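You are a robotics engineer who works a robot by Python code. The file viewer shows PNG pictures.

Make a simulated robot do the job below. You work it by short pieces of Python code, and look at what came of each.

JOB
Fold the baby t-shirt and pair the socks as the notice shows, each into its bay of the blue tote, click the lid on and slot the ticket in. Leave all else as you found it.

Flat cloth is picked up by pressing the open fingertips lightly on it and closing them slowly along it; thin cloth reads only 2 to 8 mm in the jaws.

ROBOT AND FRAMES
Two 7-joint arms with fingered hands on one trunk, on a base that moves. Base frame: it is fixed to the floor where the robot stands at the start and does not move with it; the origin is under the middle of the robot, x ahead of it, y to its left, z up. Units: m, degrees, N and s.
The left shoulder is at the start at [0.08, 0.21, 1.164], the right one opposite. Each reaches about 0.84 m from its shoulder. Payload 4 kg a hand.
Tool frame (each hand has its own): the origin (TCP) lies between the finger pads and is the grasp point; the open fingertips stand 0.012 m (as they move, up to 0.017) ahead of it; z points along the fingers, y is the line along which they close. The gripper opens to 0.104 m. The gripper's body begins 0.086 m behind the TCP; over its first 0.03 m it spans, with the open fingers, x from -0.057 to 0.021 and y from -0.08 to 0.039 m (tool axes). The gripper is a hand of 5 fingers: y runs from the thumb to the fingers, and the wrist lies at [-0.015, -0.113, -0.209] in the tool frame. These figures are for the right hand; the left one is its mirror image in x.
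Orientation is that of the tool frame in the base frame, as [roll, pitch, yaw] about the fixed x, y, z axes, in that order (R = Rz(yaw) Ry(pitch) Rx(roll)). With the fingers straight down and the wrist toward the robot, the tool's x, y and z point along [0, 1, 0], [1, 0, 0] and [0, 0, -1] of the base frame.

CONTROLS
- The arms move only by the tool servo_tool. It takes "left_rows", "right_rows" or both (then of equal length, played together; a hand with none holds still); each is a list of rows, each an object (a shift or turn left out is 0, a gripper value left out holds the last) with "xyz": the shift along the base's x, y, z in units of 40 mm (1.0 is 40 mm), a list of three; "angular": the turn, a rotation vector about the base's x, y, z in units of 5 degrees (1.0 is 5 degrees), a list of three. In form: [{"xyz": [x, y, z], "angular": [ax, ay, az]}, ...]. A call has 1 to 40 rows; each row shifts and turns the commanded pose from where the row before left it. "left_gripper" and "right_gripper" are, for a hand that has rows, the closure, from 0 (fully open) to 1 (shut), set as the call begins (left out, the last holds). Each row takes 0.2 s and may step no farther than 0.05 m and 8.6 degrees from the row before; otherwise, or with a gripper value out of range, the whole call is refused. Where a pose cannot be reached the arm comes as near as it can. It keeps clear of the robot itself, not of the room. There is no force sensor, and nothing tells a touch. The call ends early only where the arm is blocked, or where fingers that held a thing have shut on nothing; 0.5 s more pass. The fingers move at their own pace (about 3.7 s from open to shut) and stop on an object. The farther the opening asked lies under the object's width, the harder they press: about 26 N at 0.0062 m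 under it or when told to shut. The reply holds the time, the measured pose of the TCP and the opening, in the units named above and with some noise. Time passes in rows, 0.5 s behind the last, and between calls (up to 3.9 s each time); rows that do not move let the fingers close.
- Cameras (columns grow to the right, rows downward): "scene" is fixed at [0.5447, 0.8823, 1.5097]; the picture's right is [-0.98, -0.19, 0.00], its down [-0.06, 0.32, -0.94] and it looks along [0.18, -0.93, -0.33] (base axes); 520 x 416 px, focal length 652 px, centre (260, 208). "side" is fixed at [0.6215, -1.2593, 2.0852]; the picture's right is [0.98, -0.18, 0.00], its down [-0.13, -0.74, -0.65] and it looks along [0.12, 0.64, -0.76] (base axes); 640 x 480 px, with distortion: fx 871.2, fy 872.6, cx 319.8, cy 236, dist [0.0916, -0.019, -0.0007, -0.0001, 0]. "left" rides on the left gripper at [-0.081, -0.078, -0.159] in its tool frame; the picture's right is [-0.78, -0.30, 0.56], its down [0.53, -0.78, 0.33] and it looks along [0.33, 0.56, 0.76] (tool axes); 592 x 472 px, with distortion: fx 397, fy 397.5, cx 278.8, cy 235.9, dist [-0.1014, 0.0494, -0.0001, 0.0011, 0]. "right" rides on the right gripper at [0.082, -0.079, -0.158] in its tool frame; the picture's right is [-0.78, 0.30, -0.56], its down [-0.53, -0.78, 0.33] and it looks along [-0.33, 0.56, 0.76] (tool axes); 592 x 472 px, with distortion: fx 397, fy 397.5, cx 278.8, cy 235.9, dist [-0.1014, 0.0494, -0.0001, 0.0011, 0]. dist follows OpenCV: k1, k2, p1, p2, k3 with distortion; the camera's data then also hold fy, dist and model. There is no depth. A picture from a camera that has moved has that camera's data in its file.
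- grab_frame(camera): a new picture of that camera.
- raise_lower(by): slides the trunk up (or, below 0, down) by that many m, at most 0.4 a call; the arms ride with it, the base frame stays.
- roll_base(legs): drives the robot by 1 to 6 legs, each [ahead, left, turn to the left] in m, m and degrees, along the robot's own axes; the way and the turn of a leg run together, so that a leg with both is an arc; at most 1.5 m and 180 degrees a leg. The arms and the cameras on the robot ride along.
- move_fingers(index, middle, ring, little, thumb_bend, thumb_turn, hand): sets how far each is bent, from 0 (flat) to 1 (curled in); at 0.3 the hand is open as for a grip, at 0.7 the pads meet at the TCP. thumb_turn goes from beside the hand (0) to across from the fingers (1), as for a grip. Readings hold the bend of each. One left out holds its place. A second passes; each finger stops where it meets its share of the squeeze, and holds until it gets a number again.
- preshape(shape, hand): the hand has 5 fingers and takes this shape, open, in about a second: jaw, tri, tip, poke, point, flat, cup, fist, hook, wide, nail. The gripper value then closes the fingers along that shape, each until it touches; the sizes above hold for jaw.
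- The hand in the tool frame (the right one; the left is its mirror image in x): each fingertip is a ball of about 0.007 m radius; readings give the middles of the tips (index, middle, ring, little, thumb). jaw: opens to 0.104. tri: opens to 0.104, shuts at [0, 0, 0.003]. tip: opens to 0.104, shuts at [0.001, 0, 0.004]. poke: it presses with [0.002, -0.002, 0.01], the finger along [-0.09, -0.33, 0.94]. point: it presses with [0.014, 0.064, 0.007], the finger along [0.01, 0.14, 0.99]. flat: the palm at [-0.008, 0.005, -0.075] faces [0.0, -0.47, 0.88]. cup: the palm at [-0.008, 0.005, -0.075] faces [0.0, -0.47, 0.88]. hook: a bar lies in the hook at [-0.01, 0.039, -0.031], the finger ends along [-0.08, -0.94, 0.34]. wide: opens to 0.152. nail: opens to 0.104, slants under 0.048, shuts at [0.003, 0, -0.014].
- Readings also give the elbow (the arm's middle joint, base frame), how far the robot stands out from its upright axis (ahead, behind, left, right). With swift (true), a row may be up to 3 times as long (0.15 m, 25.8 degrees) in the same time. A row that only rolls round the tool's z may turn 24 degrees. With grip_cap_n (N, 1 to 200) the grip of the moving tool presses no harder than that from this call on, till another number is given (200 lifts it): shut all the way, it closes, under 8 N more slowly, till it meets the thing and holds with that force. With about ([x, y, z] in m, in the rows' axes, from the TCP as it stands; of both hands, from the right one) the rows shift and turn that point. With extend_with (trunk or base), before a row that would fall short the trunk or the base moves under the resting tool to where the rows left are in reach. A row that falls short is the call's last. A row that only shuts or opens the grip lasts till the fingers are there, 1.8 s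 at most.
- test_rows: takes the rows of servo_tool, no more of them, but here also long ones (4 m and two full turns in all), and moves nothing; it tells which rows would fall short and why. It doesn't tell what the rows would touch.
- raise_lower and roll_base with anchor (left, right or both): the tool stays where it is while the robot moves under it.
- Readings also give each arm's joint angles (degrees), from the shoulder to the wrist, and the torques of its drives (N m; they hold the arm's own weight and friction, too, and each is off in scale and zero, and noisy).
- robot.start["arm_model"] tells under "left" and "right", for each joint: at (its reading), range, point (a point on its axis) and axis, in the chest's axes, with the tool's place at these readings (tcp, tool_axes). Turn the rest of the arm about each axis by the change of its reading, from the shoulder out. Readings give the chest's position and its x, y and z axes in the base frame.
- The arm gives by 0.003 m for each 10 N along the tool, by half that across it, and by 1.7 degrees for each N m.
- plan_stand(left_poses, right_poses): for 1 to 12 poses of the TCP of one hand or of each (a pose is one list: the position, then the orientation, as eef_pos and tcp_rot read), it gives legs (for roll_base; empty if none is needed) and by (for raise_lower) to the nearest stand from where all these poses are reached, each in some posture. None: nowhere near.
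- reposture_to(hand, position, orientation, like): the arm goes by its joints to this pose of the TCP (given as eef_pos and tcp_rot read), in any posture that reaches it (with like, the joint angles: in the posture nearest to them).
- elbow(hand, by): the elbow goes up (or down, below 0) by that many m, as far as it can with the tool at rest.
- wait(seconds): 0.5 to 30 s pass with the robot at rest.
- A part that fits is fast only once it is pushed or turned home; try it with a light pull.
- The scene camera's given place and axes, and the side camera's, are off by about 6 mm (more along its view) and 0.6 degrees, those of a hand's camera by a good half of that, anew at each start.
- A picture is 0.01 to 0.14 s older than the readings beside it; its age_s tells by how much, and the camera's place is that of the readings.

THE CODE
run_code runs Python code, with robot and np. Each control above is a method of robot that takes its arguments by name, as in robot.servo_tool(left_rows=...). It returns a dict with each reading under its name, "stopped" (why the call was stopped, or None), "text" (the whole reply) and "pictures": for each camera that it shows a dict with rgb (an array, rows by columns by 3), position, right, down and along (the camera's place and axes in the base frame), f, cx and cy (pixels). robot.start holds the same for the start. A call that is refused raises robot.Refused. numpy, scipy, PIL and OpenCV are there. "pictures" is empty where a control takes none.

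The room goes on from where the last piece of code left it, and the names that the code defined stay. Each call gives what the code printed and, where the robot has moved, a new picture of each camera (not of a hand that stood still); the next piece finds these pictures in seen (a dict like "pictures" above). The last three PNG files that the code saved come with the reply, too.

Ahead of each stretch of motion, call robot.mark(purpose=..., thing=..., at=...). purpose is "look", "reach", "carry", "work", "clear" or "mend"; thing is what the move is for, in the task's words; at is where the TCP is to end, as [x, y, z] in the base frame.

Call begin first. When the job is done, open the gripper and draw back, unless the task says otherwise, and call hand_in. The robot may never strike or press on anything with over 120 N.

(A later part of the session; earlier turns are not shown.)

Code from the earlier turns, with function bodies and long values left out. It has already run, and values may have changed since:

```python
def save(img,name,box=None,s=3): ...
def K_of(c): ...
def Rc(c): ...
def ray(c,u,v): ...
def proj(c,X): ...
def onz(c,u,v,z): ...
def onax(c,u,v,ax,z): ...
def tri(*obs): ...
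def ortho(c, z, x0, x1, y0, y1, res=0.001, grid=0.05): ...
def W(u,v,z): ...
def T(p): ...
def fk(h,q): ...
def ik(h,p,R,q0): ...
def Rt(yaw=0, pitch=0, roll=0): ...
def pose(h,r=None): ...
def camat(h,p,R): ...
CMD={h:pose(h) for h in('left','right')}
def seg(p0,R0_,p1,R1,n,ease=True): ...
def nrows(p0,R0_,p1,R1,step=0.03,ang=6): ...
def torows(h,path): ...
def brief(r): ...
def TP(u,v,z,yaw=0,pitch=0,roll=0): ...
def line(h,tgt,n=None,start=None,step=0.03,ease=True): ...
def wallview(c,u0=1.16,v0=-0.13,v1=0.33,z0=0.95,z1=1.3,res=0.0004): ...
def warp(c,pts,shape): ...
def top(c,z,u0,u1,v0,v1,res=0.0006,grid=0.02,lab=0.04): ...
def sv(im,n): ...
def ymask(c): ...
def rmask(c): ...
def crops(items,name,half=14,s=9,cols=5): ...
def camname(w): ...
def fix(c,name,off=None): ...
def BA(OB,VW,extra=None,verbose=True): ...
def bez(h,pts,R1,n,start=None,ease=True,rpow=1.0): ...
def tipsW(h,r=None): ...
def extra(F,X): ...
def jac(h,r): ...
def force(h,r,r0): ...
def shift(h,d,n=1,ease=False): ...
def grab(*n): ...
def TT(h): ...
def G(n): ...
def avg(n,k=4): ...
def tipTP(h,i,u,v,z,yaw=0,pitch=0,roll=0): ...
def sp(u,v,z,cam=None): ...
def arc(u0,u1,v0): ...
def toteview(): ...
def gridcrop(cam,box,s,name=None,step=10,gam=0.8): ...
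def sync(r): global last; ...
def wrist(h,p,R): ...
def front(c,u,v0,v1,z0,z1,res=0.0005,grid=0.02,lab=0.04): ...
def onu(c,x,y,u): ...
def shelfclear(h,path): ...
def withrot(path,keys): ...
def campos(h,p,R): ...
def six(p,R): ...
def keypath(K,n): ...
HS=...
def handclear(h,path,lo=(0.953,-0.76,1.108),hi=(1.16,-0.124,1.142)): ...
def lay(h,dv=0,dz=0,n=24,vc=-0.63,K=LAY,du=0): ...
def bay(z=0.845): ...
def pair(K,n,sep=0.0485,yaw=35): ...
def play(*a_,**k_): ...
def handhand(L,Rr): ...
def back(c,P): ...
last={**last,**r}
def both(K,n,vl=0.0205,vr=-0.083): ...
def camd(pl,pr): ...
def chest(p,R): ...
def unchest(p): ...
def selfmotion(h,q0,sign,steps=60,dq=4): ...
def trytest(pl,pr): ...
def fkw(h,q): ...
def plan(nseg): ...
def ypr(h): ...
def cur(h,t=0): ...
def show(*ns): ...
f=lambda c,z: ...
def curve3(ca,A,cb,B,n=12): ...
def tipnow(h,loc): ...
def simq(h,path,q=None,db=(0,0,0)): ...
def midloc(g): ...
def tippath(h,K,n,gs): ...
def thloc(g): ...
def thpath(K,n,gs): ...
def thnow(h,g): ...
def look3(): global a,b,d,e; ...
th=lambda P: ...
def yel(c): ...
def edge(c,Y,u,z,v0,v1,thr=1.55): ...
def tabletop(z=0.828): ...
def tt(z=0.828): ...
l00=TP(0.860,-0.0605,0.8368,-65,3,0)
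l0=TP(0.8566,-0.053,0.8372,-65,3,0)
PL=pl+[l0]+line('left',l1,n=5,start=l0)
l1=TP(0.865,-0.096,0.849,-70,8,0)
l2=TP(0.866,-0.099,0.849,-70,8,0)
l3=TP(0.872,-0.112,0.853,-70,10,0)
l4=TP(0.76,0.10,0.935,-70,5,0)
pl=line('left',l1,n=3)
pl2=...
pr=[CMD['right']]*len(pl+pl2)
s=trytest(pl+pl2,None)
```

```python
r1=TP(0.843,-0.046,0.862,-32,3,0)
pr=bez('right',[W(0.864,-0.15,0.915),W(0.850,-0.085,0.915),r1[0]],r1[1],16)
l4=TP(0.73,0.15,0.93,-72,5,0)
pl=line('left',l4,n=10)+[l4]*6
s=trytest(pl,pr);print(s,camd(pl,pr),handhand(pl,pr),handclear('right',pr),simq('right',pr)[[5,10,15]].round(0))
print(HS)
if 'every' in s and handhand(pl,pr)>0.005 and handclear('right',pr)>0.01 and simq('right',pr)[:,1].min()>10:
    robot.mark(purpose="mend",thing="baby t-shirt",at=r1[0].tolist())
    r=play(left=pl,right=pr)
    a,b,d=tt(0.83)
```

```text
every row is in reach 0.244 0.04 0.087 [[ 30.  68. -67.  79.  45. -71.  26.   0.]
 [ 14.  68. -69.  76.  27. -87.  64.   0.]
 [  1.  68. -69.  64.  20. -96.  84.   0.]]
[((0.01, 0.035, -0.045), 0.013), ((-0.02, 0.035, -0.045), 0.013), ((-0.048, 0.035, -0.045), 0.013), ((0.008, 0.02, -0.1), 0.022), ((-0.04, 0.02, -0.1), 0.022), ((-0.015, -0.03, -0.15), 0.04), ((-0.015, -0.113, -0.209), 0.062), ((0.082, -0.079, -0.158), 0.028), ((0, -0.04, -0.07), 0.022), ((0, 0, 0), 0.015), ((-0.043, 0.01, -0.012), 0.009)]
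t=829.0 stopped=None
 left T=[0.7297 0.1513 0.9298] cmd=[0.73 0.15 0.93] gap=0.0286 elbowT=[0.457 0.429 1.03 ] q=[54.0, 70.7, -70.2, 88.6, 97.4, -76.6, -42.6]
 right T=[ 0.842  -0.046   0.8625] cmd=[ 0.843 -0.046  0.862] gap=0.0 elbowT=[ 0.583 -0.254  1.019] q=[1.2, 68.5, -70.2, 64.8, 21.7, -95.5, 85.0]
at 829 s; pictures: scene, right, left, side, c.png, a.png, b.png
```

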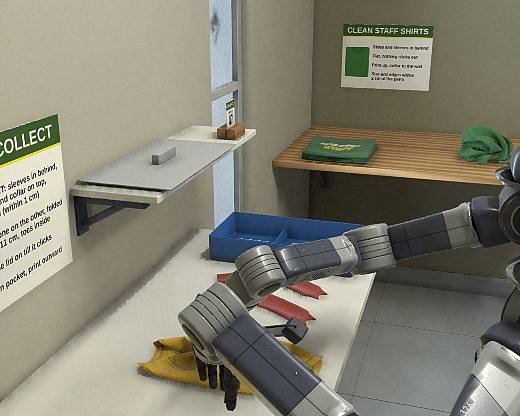

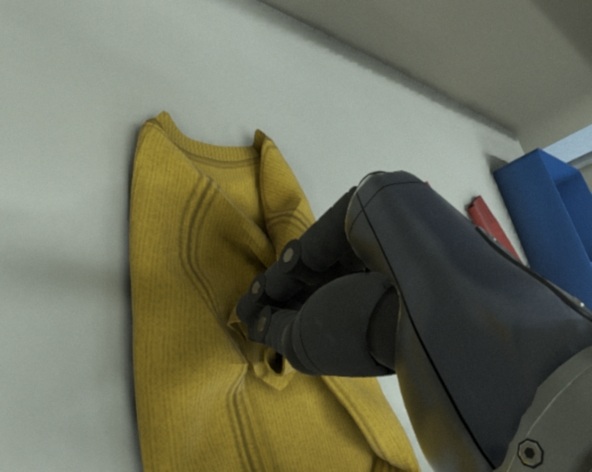

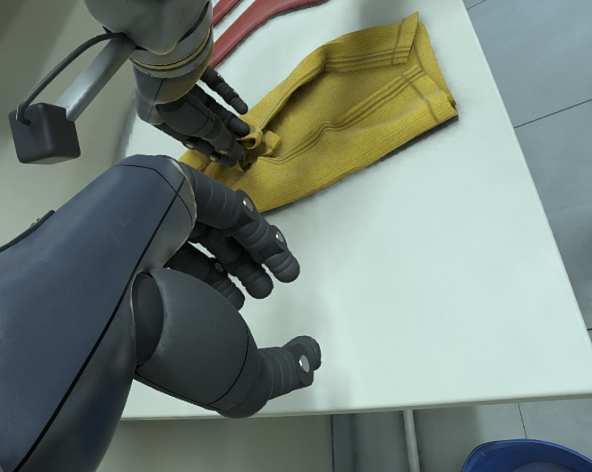

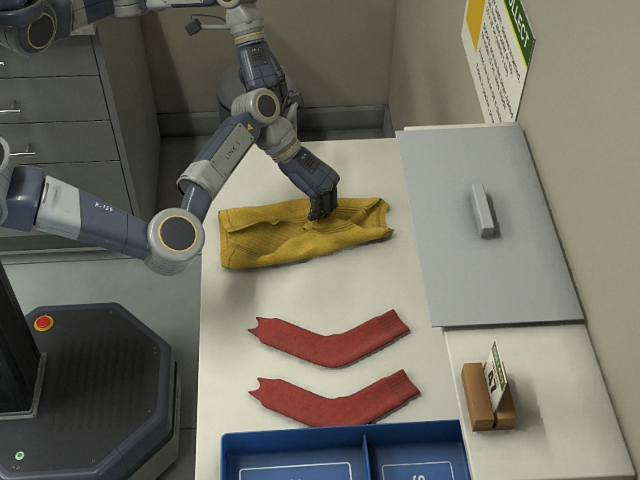

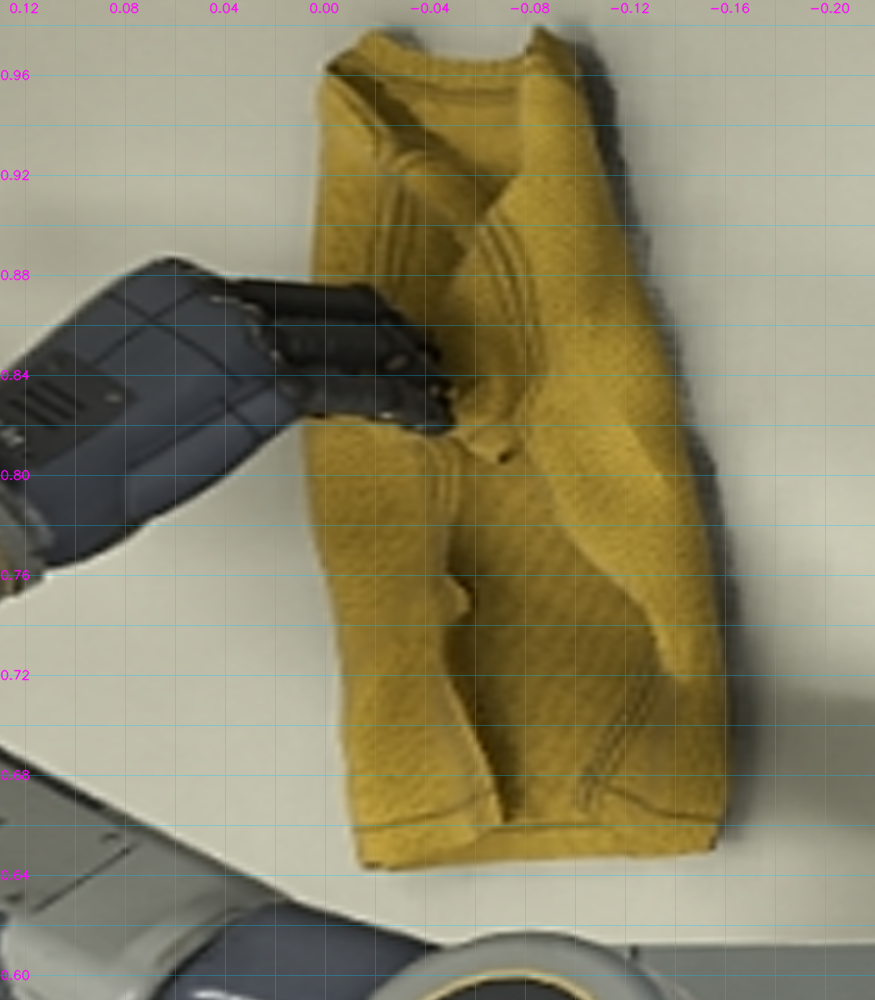

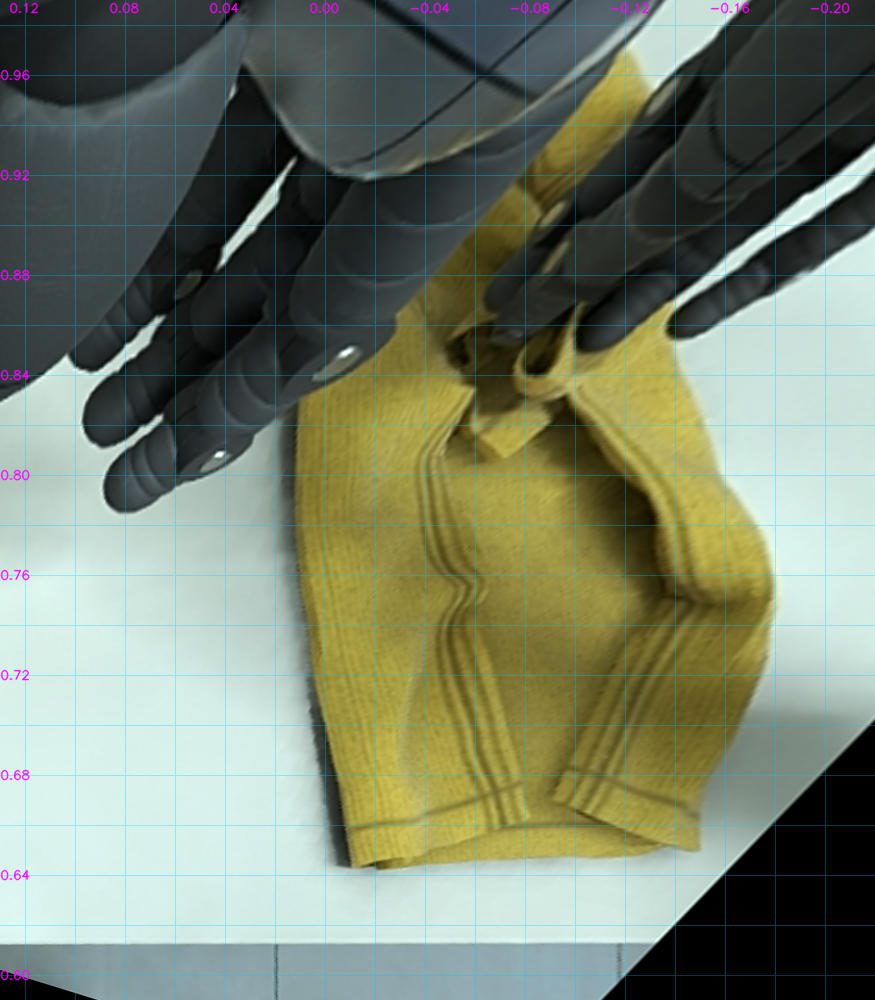

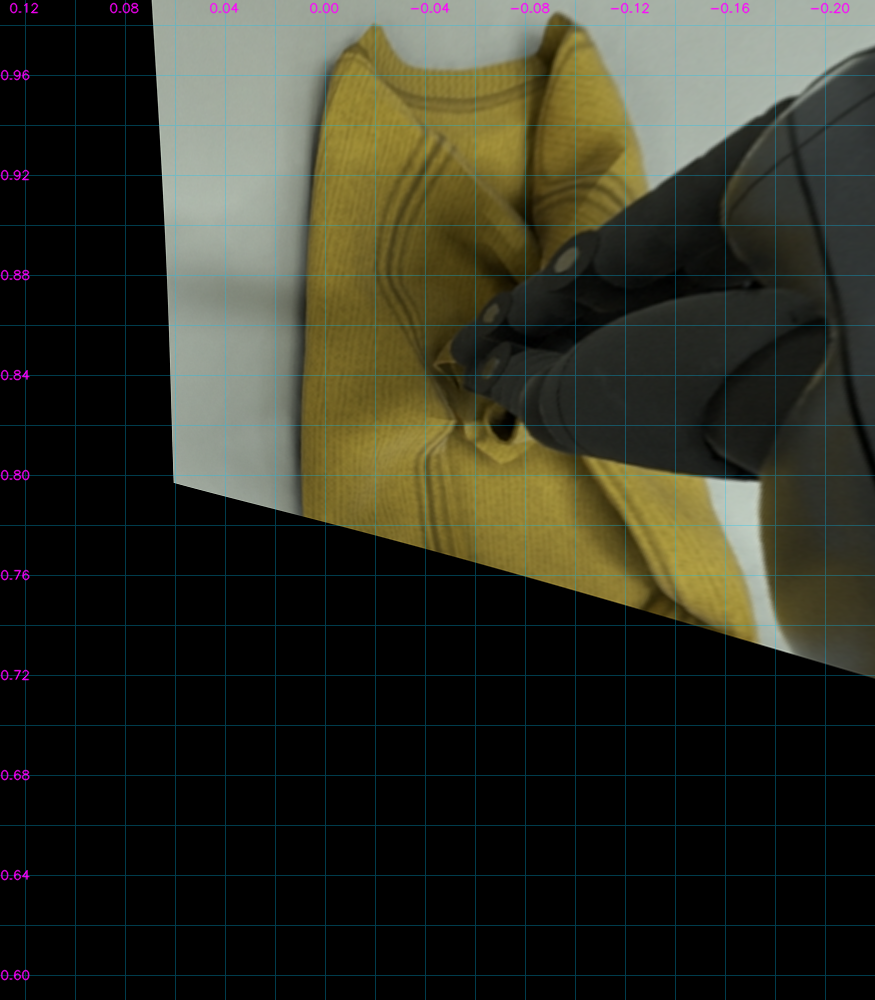

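```python
r1=TP(0.872,-0.036,0.859,-26,6,0)
pr=bez('right',[W(0.858,-0.044,0.866),r1[0]],r1[1],8)
pl=[CMD['left']]*8
s=trytest(None,pr);print(s,camd(pl,pr),handhand(pl,pr),handclear('right',pr),simq('right',pr)[[-1]].round(0))
if 'every' in s and handhand(pl,pr)>0.005:
    r=play(right=pr)
    a,b,d=tt(0.83)
```

```text
every row is in reach 0.246 0.033 0.15 [[ -0.  70. -72.  59.  21. -87.  81.   0.]]
t=830.9 stopped=None
 left T=[0.7302 0.1511 0.93  ] cmd=[0.73 0.15 0.93] gap=0.0286 elbowT=[0.459 0.428 1.03 ] q=[53.9, 70.7, -70.2, 88.5, 97.5, -76.6, -42.6]
 right T=[ 0.8714 -0.0354  0.8598] cmd=[ 0.872 -0.036  0.859] gap=0.0 elbowT=[ 0.586 -0.247  1.023] q=[-0.4, 69.3, -71.0, 59.7, 20.1, -87.4, 80.4]
at 831 s; pictures: scene, right, side, c.png, a.png, b.png
```

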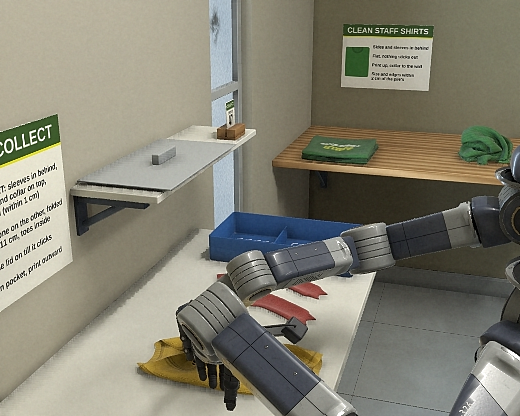

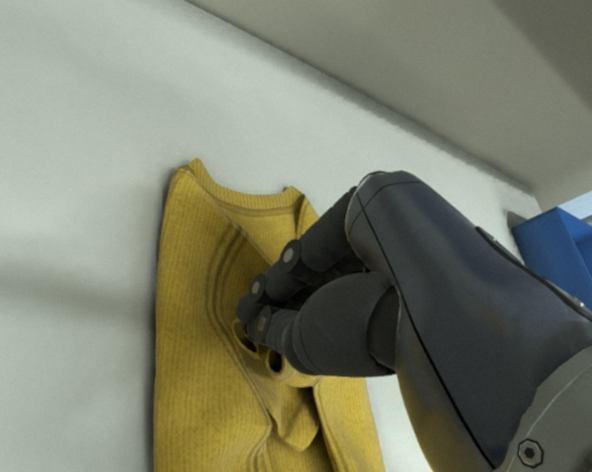

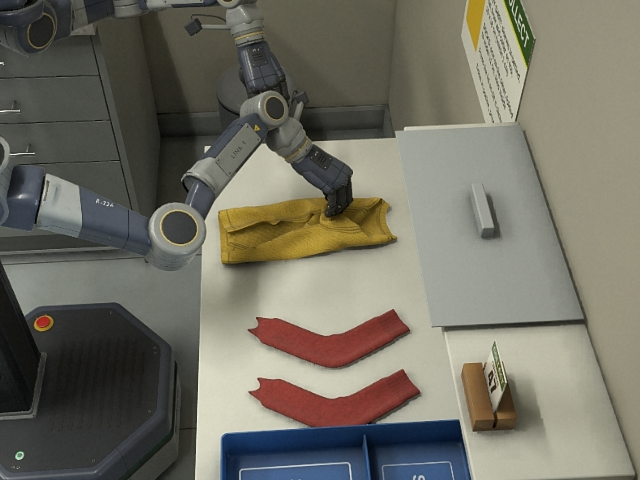

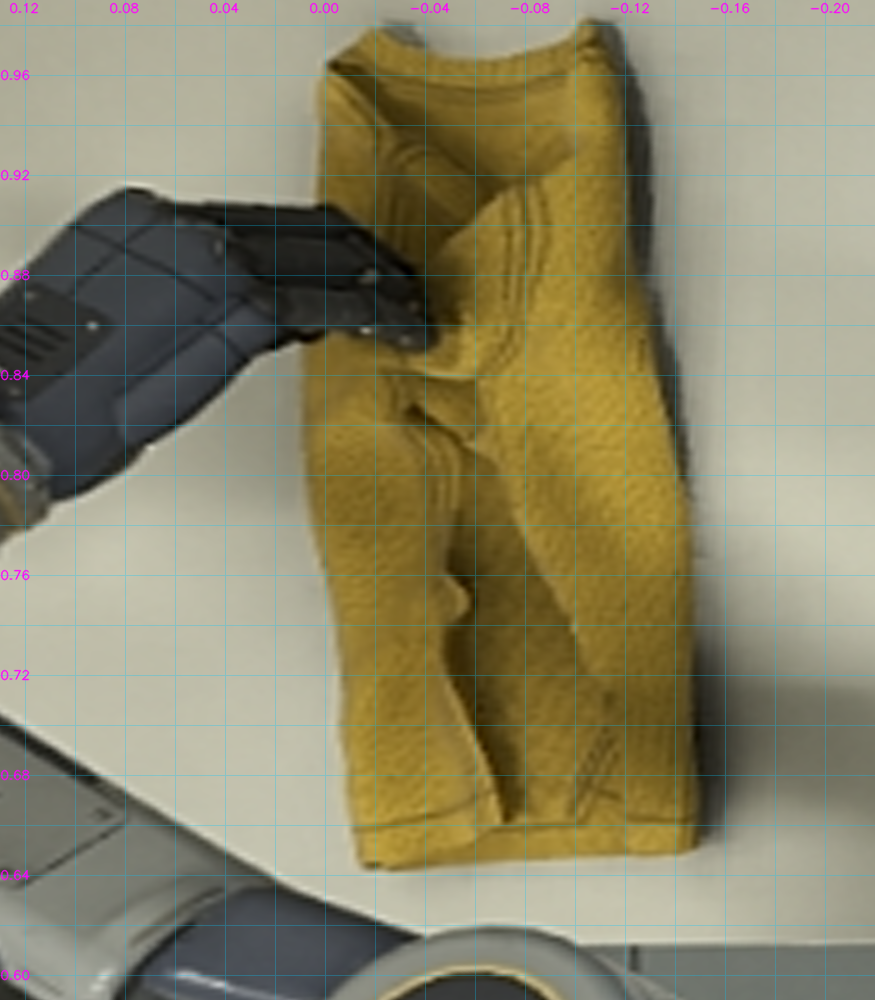

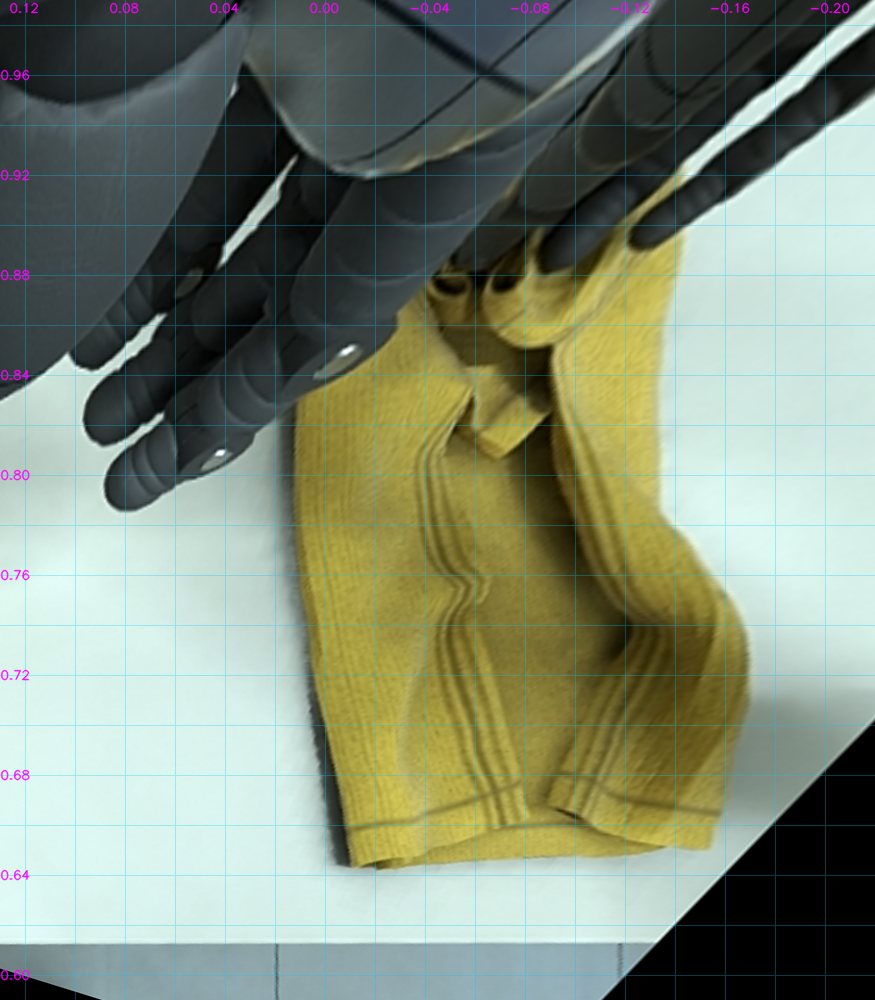

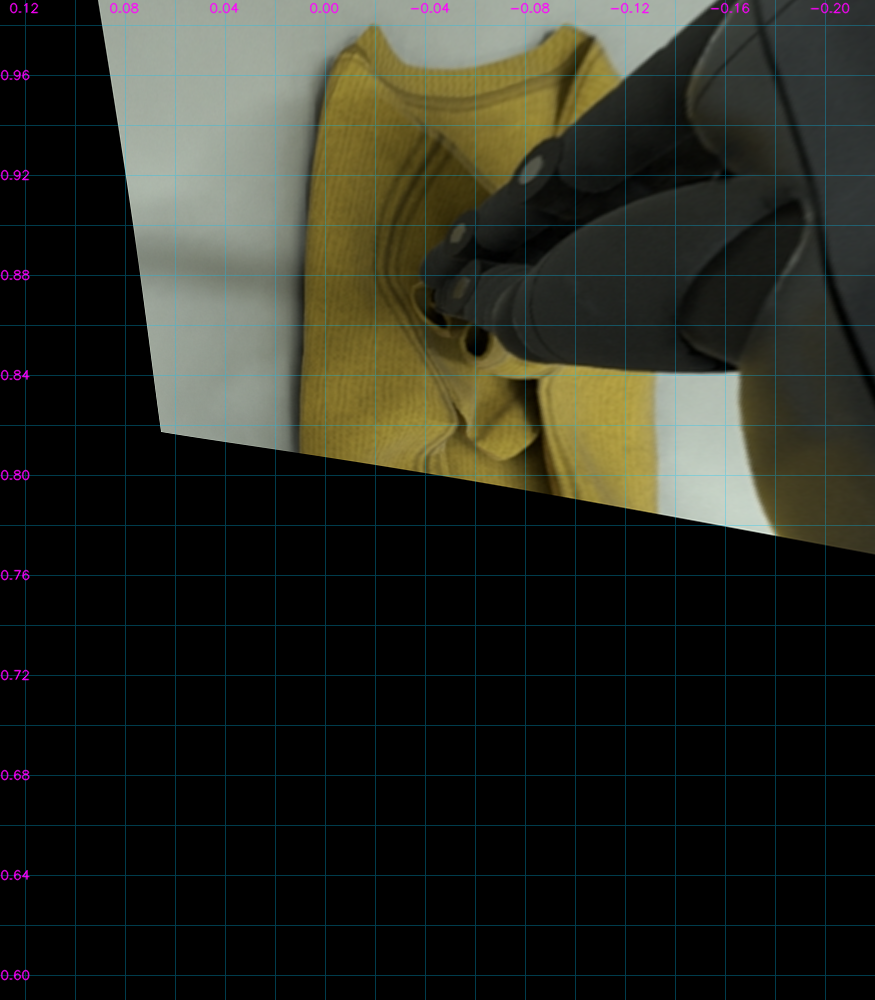

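```python
def armclear(path,h='left'):
    o='right' if h=='left' else 'left'
    E=np.array(last[o+'_elbow']);Wr=wrist(o,*CMD[o]);m=1
    for p,R in path:
        for c,rr in HS:
            w=p+R@(np.array(c)*([-1,1,1] if h=='left' else 1));s=np.clip((w-E)@(Wr-E)/((Wr-E)@(Wr-E)),0,1)
            m=min(m,np.linalg.norm(w-E-s*(Wr-E))-rr-0.052)
    return round(m,3)
l00=TP(0.685,-0.106,0.8445,-86,24,0);l0=TP(0.685,-0.110,0.8372,-86,24,0)
pl=bez('left',[W(0.675,0.07,0.90),W(0.680,-0.095,0.878),W(0.685,-0.106,0.872),l00[0]],l00[1],18,rpow=2)
pr=[CMD['right']]*18
s=trytest(pl,None);print(s,camd(pl,pr),handhand(pl,pr),armclear(pl),simq('left',pl)[[8,-1]].round(0))
print([handhand([x],[CMD['right']]) for x in pl]);print([armclear([x]) for x in pl])
print(T(wrist('right',*CMD['right'])).round(3),T(wrist('left',*l00)).round(3))
```

```text
every row is in reach 0.236 -0.029 -0.051 [[ 38.  56. -76.  94.  91. -58. -41.   0.]
 [ 28.  51. -76.  84.  92. -51. -51.   0.]]
[np.float64(0.031), np.float64(0.03), np.float64(0.024), np.float64(0.011), np.float64(-0.005), np.float64(-0.016), np.float64(-0.02), np.float64(-0.022), np.float64(-0.028), np.float64(-0.029), np.float64(-0.026), np.float64(-0.021), np.float64(-0.017), np.float64(-0.016), np.float64(-0.015), np.float64(-0.014), np.float64(-0.012), np.float64(-0.01)]
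[np.float64(-0.024), np.float64(-0.025), np.float64(-0.03), np.float64(-0.032), np.float64(-0.038), np.float64(-0.043), np.float64(-0.047), np.float64(-0.05), np.float64(-0.051), np.float64(-0.049), np.float64(-0.049), np.float64(-0.05), np.float64(-0.05), np.float64(-0.048), np.float64(-0.046), np.float64(-0.043), np.float64(-0.04), np.float64(-0.037)]
[0.739 0.091 1.055] [0.674 0.158 0.989]
at 831 s; pictures: scene, side
```

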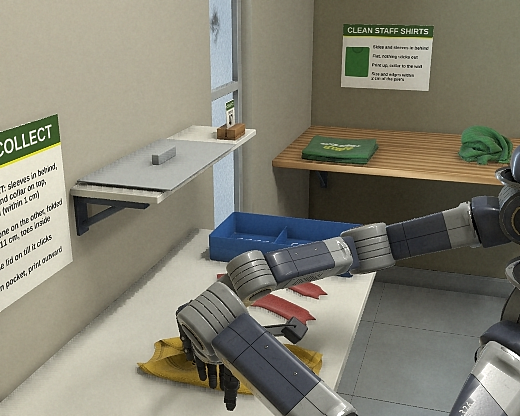

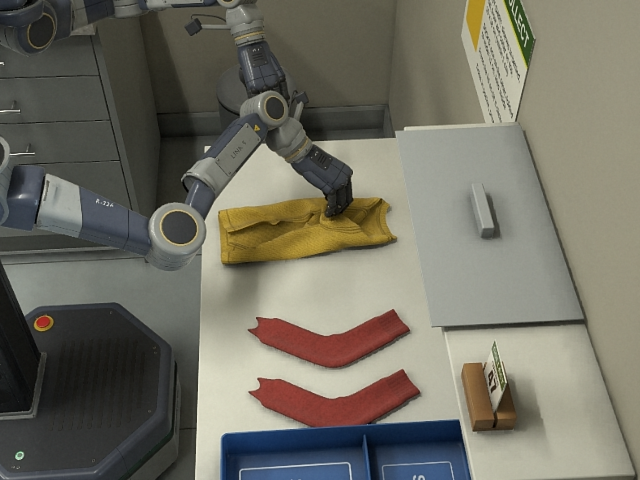

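```python
def armclear(path,opath,h='left'):
    o='right' if h=='left' else 'left'
    E=np.array(last[o+'_elbow']);m=1
    for (p,R),(po,Ro) in zip(path,opath):
        Wr=po+Ro@(np.array([-0.015,-0.113,-0.209])*([-1,1,1] if o=='left' else 1))
        for c,rr in HS:
            w=p+R@(np.array(c)*([-1,1,1] if h=='left' else 1));s=np.clip((w-E)@(Wr-E)/((Wr-E)@(Wr-E)),0,1)
            m=min(m,np.linalg.norm(w-E-s*(Wr-E))-rr-0.052)
    return round(m,3)
for y,p,ro in [(-26,6,20),(-15,0,20),(-10,-5,20),(0,0,15),(10,0,10),(-15,-8,22)]:
    rq=TP(0.872,-0.036,0.861,y,p,ro)
    pr=line('right',rq,n=8)+[rq]*10
    print(y,p,ro,trytest(pl,pr)[:30],camd(pl,pr),handhand(pl,pr),armclear(pl,pr),wrist('right',*rq).round(3),simq('right',pr)[-1].round(0))
```

```text
-26 6 20 every row is in reach 0.212 -0.034 -0.024 [ 0.716 -0.05   1.04 ] [ 12.  60. -69.  75.  15. -76.  90.   0.]
-15 0 20 every row is in reach 0.219 0.004 0.014 [ 0.741 -0.089  1.052] [ 15.  61. -66.  73.  29. -69.  71.   0.]
-10 -5 20 every row is in reach 0.232 0.025 0.033 [ 0.764 -0.107  1.061] [ 15.  62. -62.  68.  39. -68.  59.   0.]
0 0 15 every row is in reach 0.211 0.021 0.029 [ 0.759 -0.105  1.059] [ 16.  64. -66.  69.  39. -65.  51.   0.]
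10 0 10 every row is in reach 0.202 0.02 0.036 [ 0.77  -0.106  1.064] [ 15.  66. -66.  66.  44. -64.  38.   0.]
-15 -8 22 every row is in reach 0.243 0.028 0.035 [ 0.767 -0.109  1.062] [ 14.  62. -61.  67.  39. -69.  63.   0.]
at 831 s; pictures: scene, side
```

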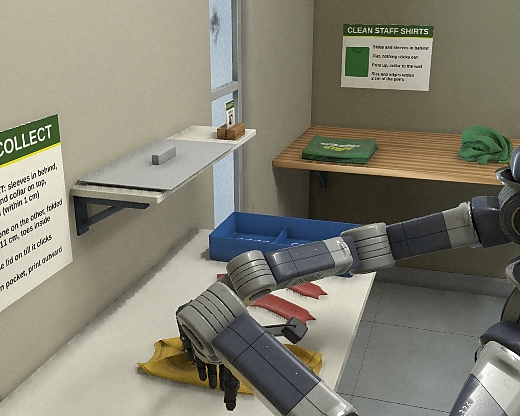

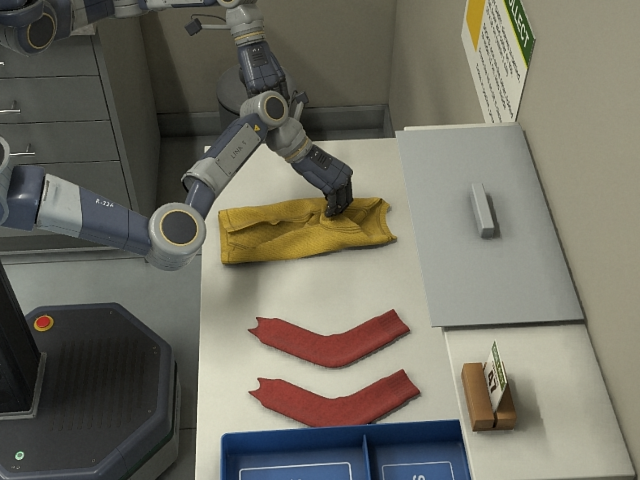

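```python
rq=TP(0.872,-0.036,0.860,-12,-7,20)
lh=TP(0.685,-0.104,0.876,-86,22,0)
pl=bez('left',[W(0.675,0.07,0.90),W(0.680,-0.07,0.885),lh[0]],lh[1],15,rpow=2)
pr=line('right',rq,n=7)+[rq]*8
s=trytest(pl,pr);print(s,camd(pl,pr),handhand(pl,pr),armclear(pl,pr))
if 'every' in s and handhand(pl,pr)>0.01:
    robot.mark(purpose="mend",thing="baby t-shirt",at=l0[0].tolist())
    r=play(left=pl,right=pr,lg=0.72)
    a,b,d=tt(0.83)
```

```text
every row is in reach 0.232 0.016 0.02
t=835.1 stopped=None
 left T=[ 0.6846 -0.1037  0.8763] cmd=[ 0.685 -0.104  0.876] gap=0.03 elbowT=[0.517 0.322 0.964] q=[27.7, 56.2, -75.7, 87.5, 91.7, -52.5, -43.4]
 right T=[ 0.8712 -0.0362  0.8611] cmd=[ 0.872 -0.036  0.86 ] gap=0.0 elbowT=[ 0.558 -0.311  0.99 ] q=[14.3, 63.0, -61.8, 67.1, 39.1, -69.3, 60.4]
at 835 s; pictures: scene, right, left, side, c.png, a.png, b.png
```

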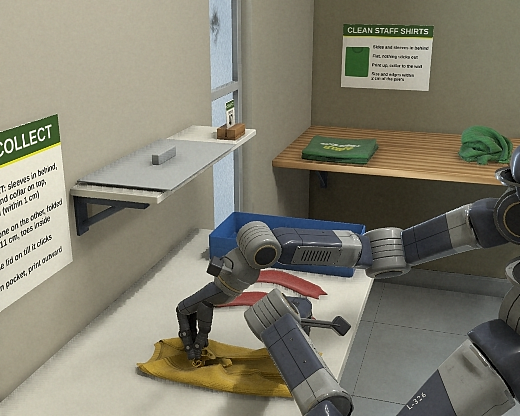

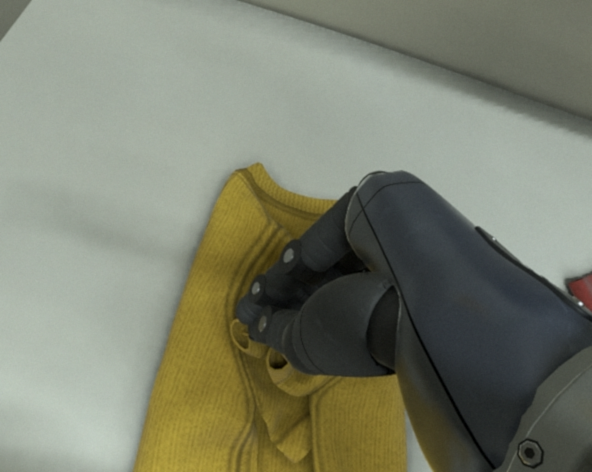

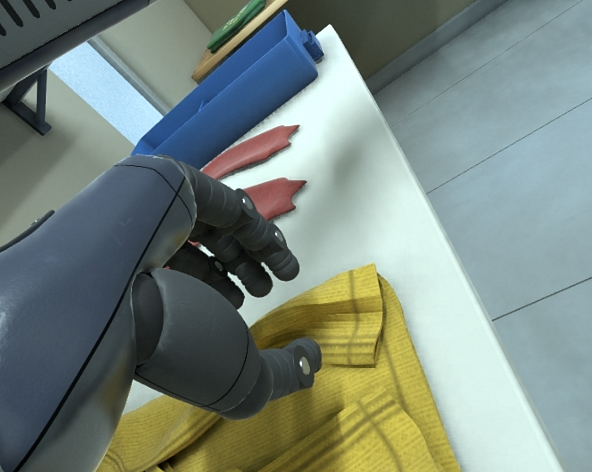

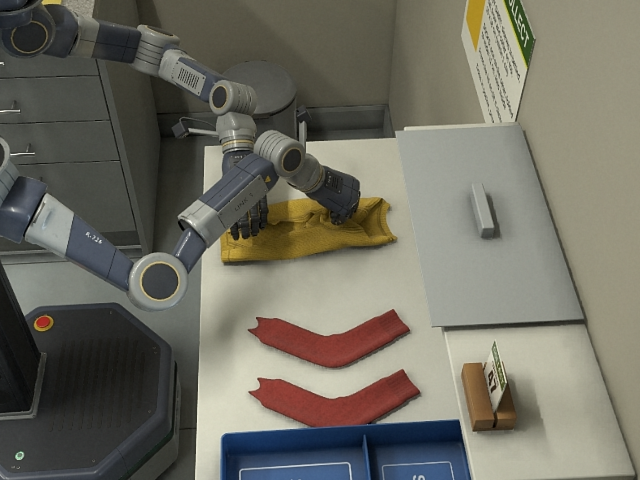

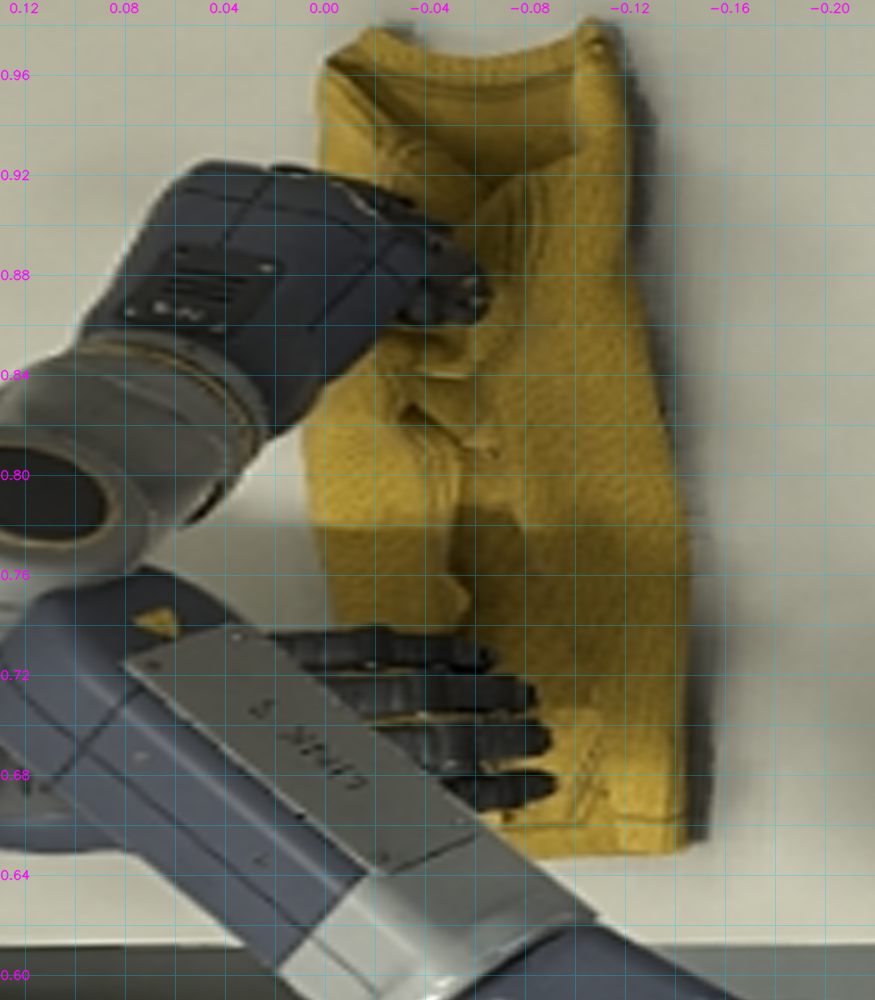

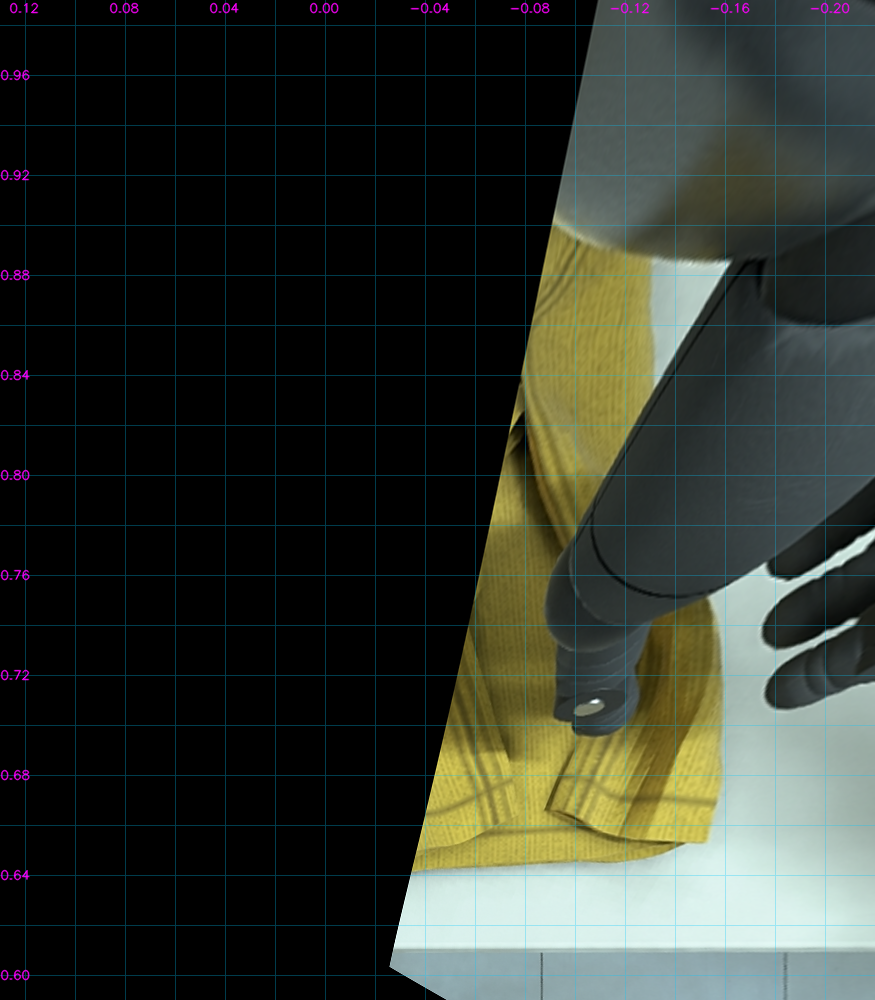

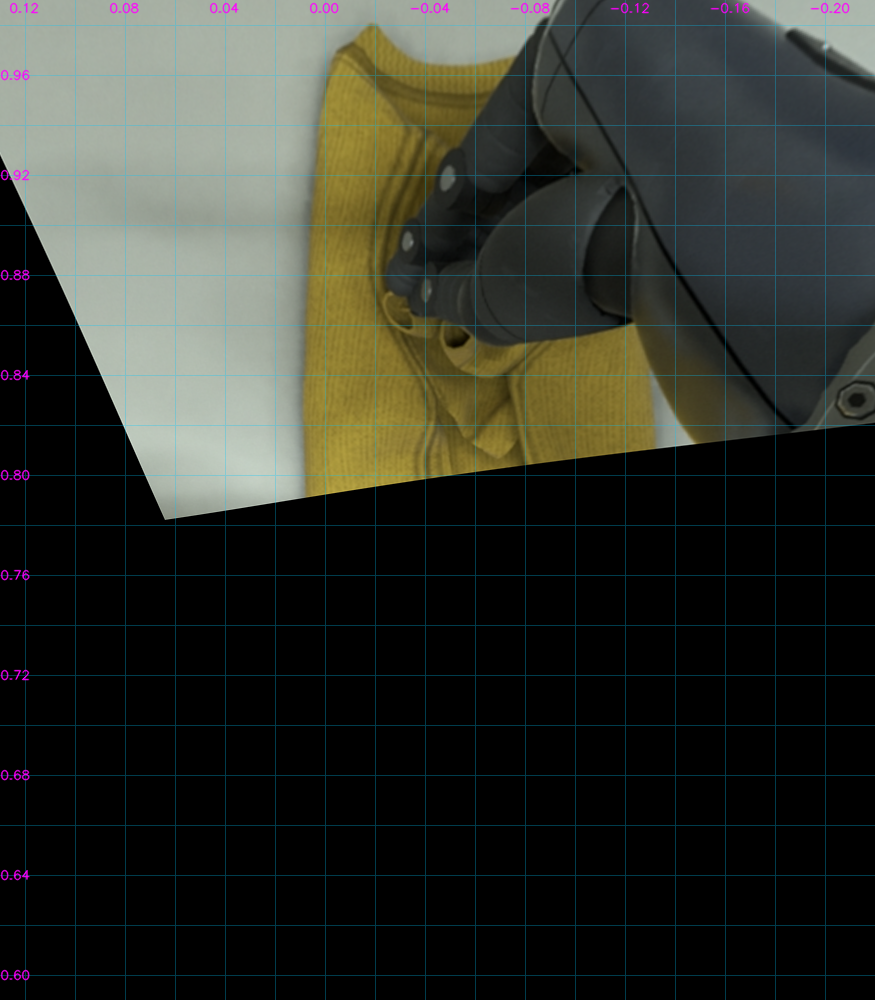

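```python
l00=TP(0.684,-0.107,0.8440,-86,22,0);l0=TP(0.684,-0.101,0.8375,-86,22,0)
r=play(left=line('left',l00,n=5),quiet=True)
a0=avg('left',2)
r=play(left=line('left',l0,n=5,ease=False)+[l0]*2,lg=1,quiet=True)
a1=avg('left',2)
l1=TP(0.669,-0.094,0.851,-88,24,0)
r=play(left=bez('left',[W(0.682,-0.099,0.853),l1[0]],l1[1],6))
a,b,d=tt(0.83)
save(np.hstack([x['rgb'][170:472,200:480] for x in (a0,a1,a)]),'b.png',None,2.0)
```

```text
t=839.8 stopped=None
 left T=[ 0.6687 -0.0929  0.852 ] cmd=[ 0.669 -0.094  0.851] gap=0.0 elbowT=[0.492 0.328 0.941] q=[31.9, 50.5, -77.4, 88.5, 92.8, -53.1, -50.7]
 right T=[ 0.8712 -0.0361  0.8611] cmd=[ 0.872 -0.036  0.86 ] gap=0.0 elbowT=[ 0.558 -0.311  0.99 ] q=[14.3, 63.0, -61.8, 67.1, 39.1, -69.3, 60.4]
at 840 s; pictures: scene, left, side, c.png, a.png, b.png
```

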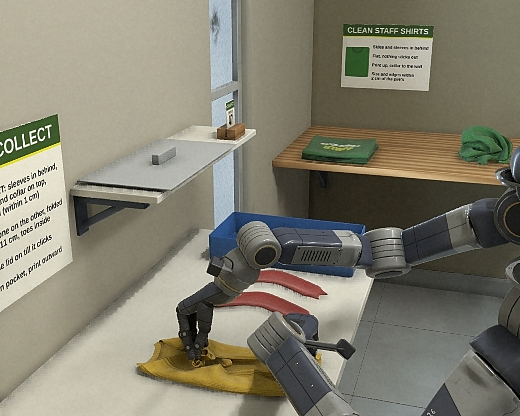

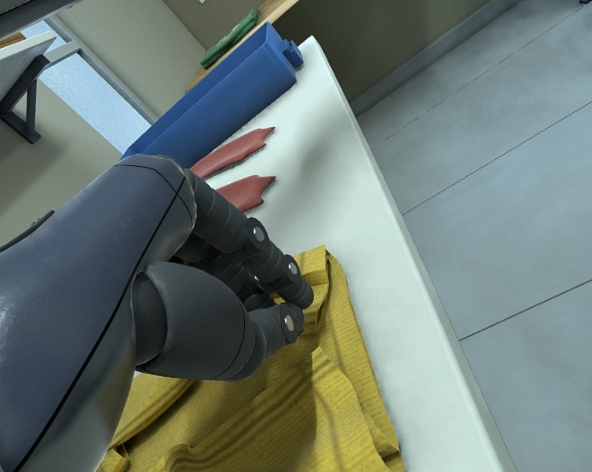

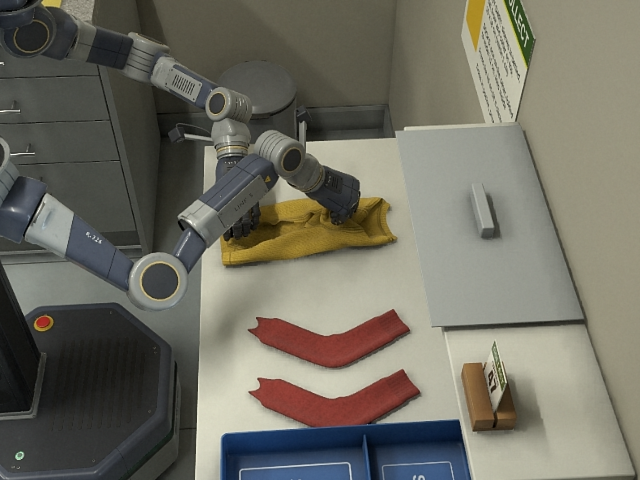

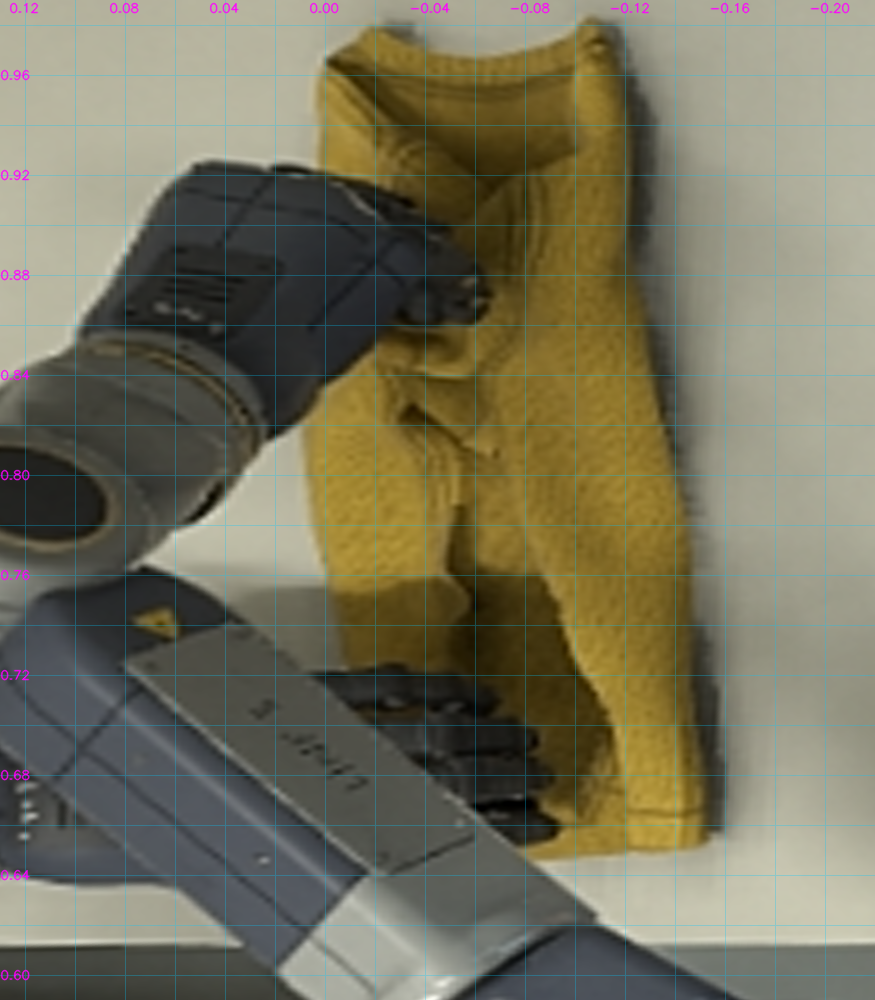

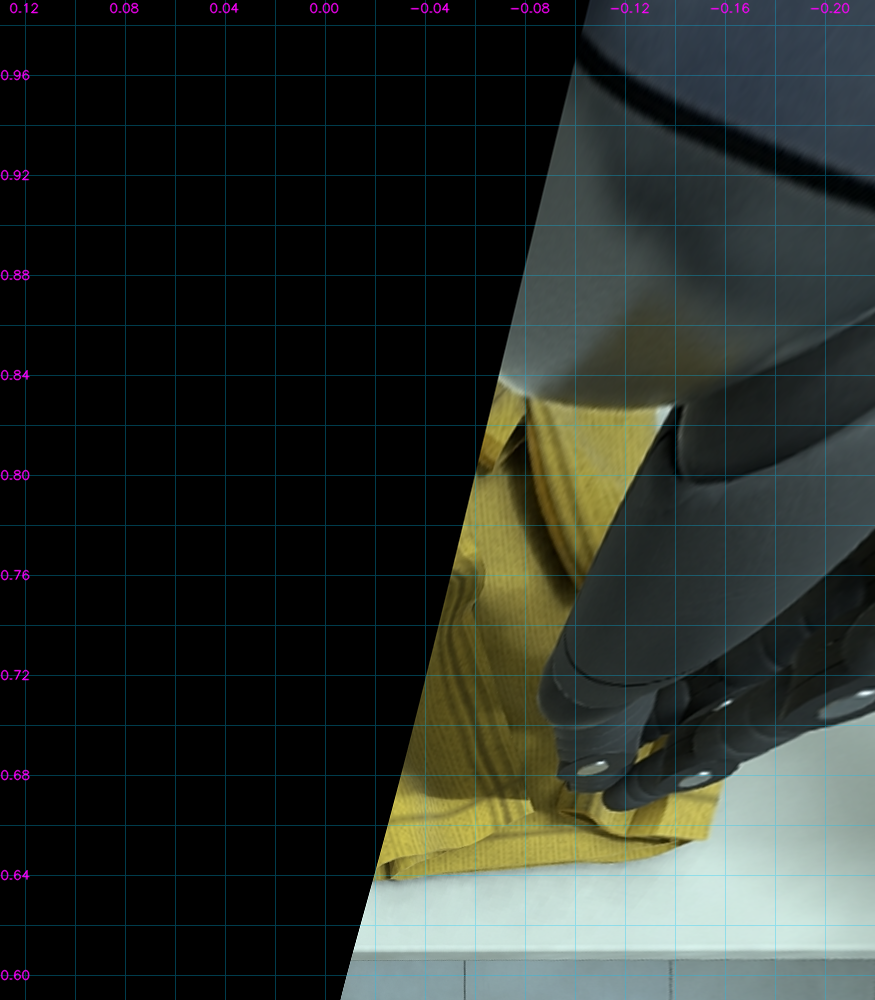

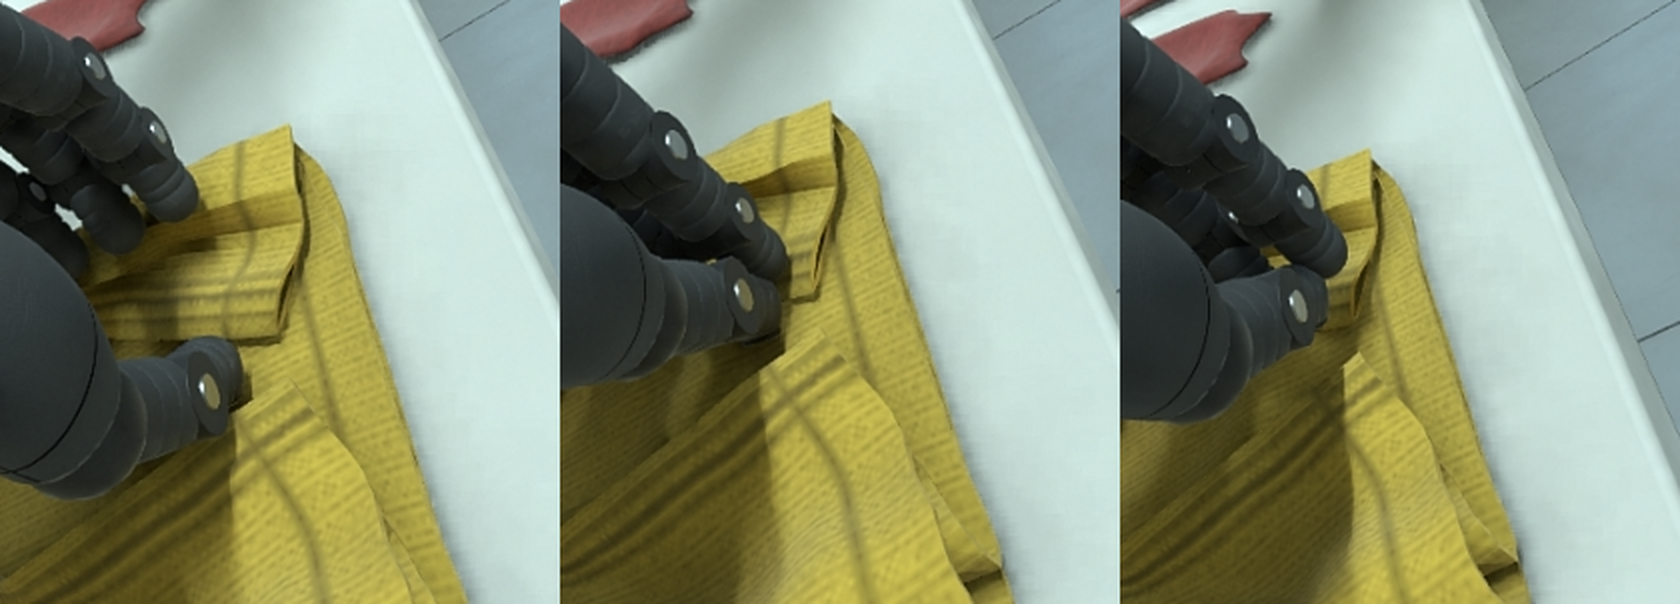

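```python
rq=TP(0.872,-0.036,0.860,-10,-15,22)
l00=TP(0.697,-0.104,0.8365,-96,4,0);l0=TP(0.6955,-0.1175,0.8366,-96,4,0)
pl=bez('left',[W(0.680,-0.098,0.872),W(0.697,-0.104,0.868),l00[0]],l00[1],12)
pr=line('right',rq,n=5)+[rq]*7
PL=pl+[l0];PR=pr+[rq]
s=trytest(PL,PR);print(s,camd(PL,PR),handhand(PL,PR),armclear(PL,PR),simq('right',PR)[-1].round(0))
if 'every' in s and handhand(PL,PR)>0.003 and armclear(PL,PR)>0.003:
    r=play(left=pl,right=pr,lg=0.75)
    a0=avg('left',3)
    save(a0['rgb'],'b.png',(150,150,480,472),3)
```

```text
every row is in reach 0.224 0.027 0.022 [ 13.  65. -58.  58.  51. -70.  49.   0.]
t=842.5 stopped=None
 left T=[ 0.6964 -0.103   0.8374] cmd=[ 0.697  -0.104   0.8365] gap=0.0243 elbowT=[0.566 0.279 1.01 ] q=[14.8, 66.0, -77.8, 73.5, 92.2, -63.5, -46.6]
 right T=[ 0.8706 -0.0362  0.861 ] cmd=[ 0.872 -0.036  0.86 ] gap=0.0 elbowT=[ 0.564 -0.305  1.   ] q=[12.6, 65.2, -57.6, 58.8, 50.4, -70.6, 49.2]
at 843 s; pictures: scene, right, left, side, b.png
```

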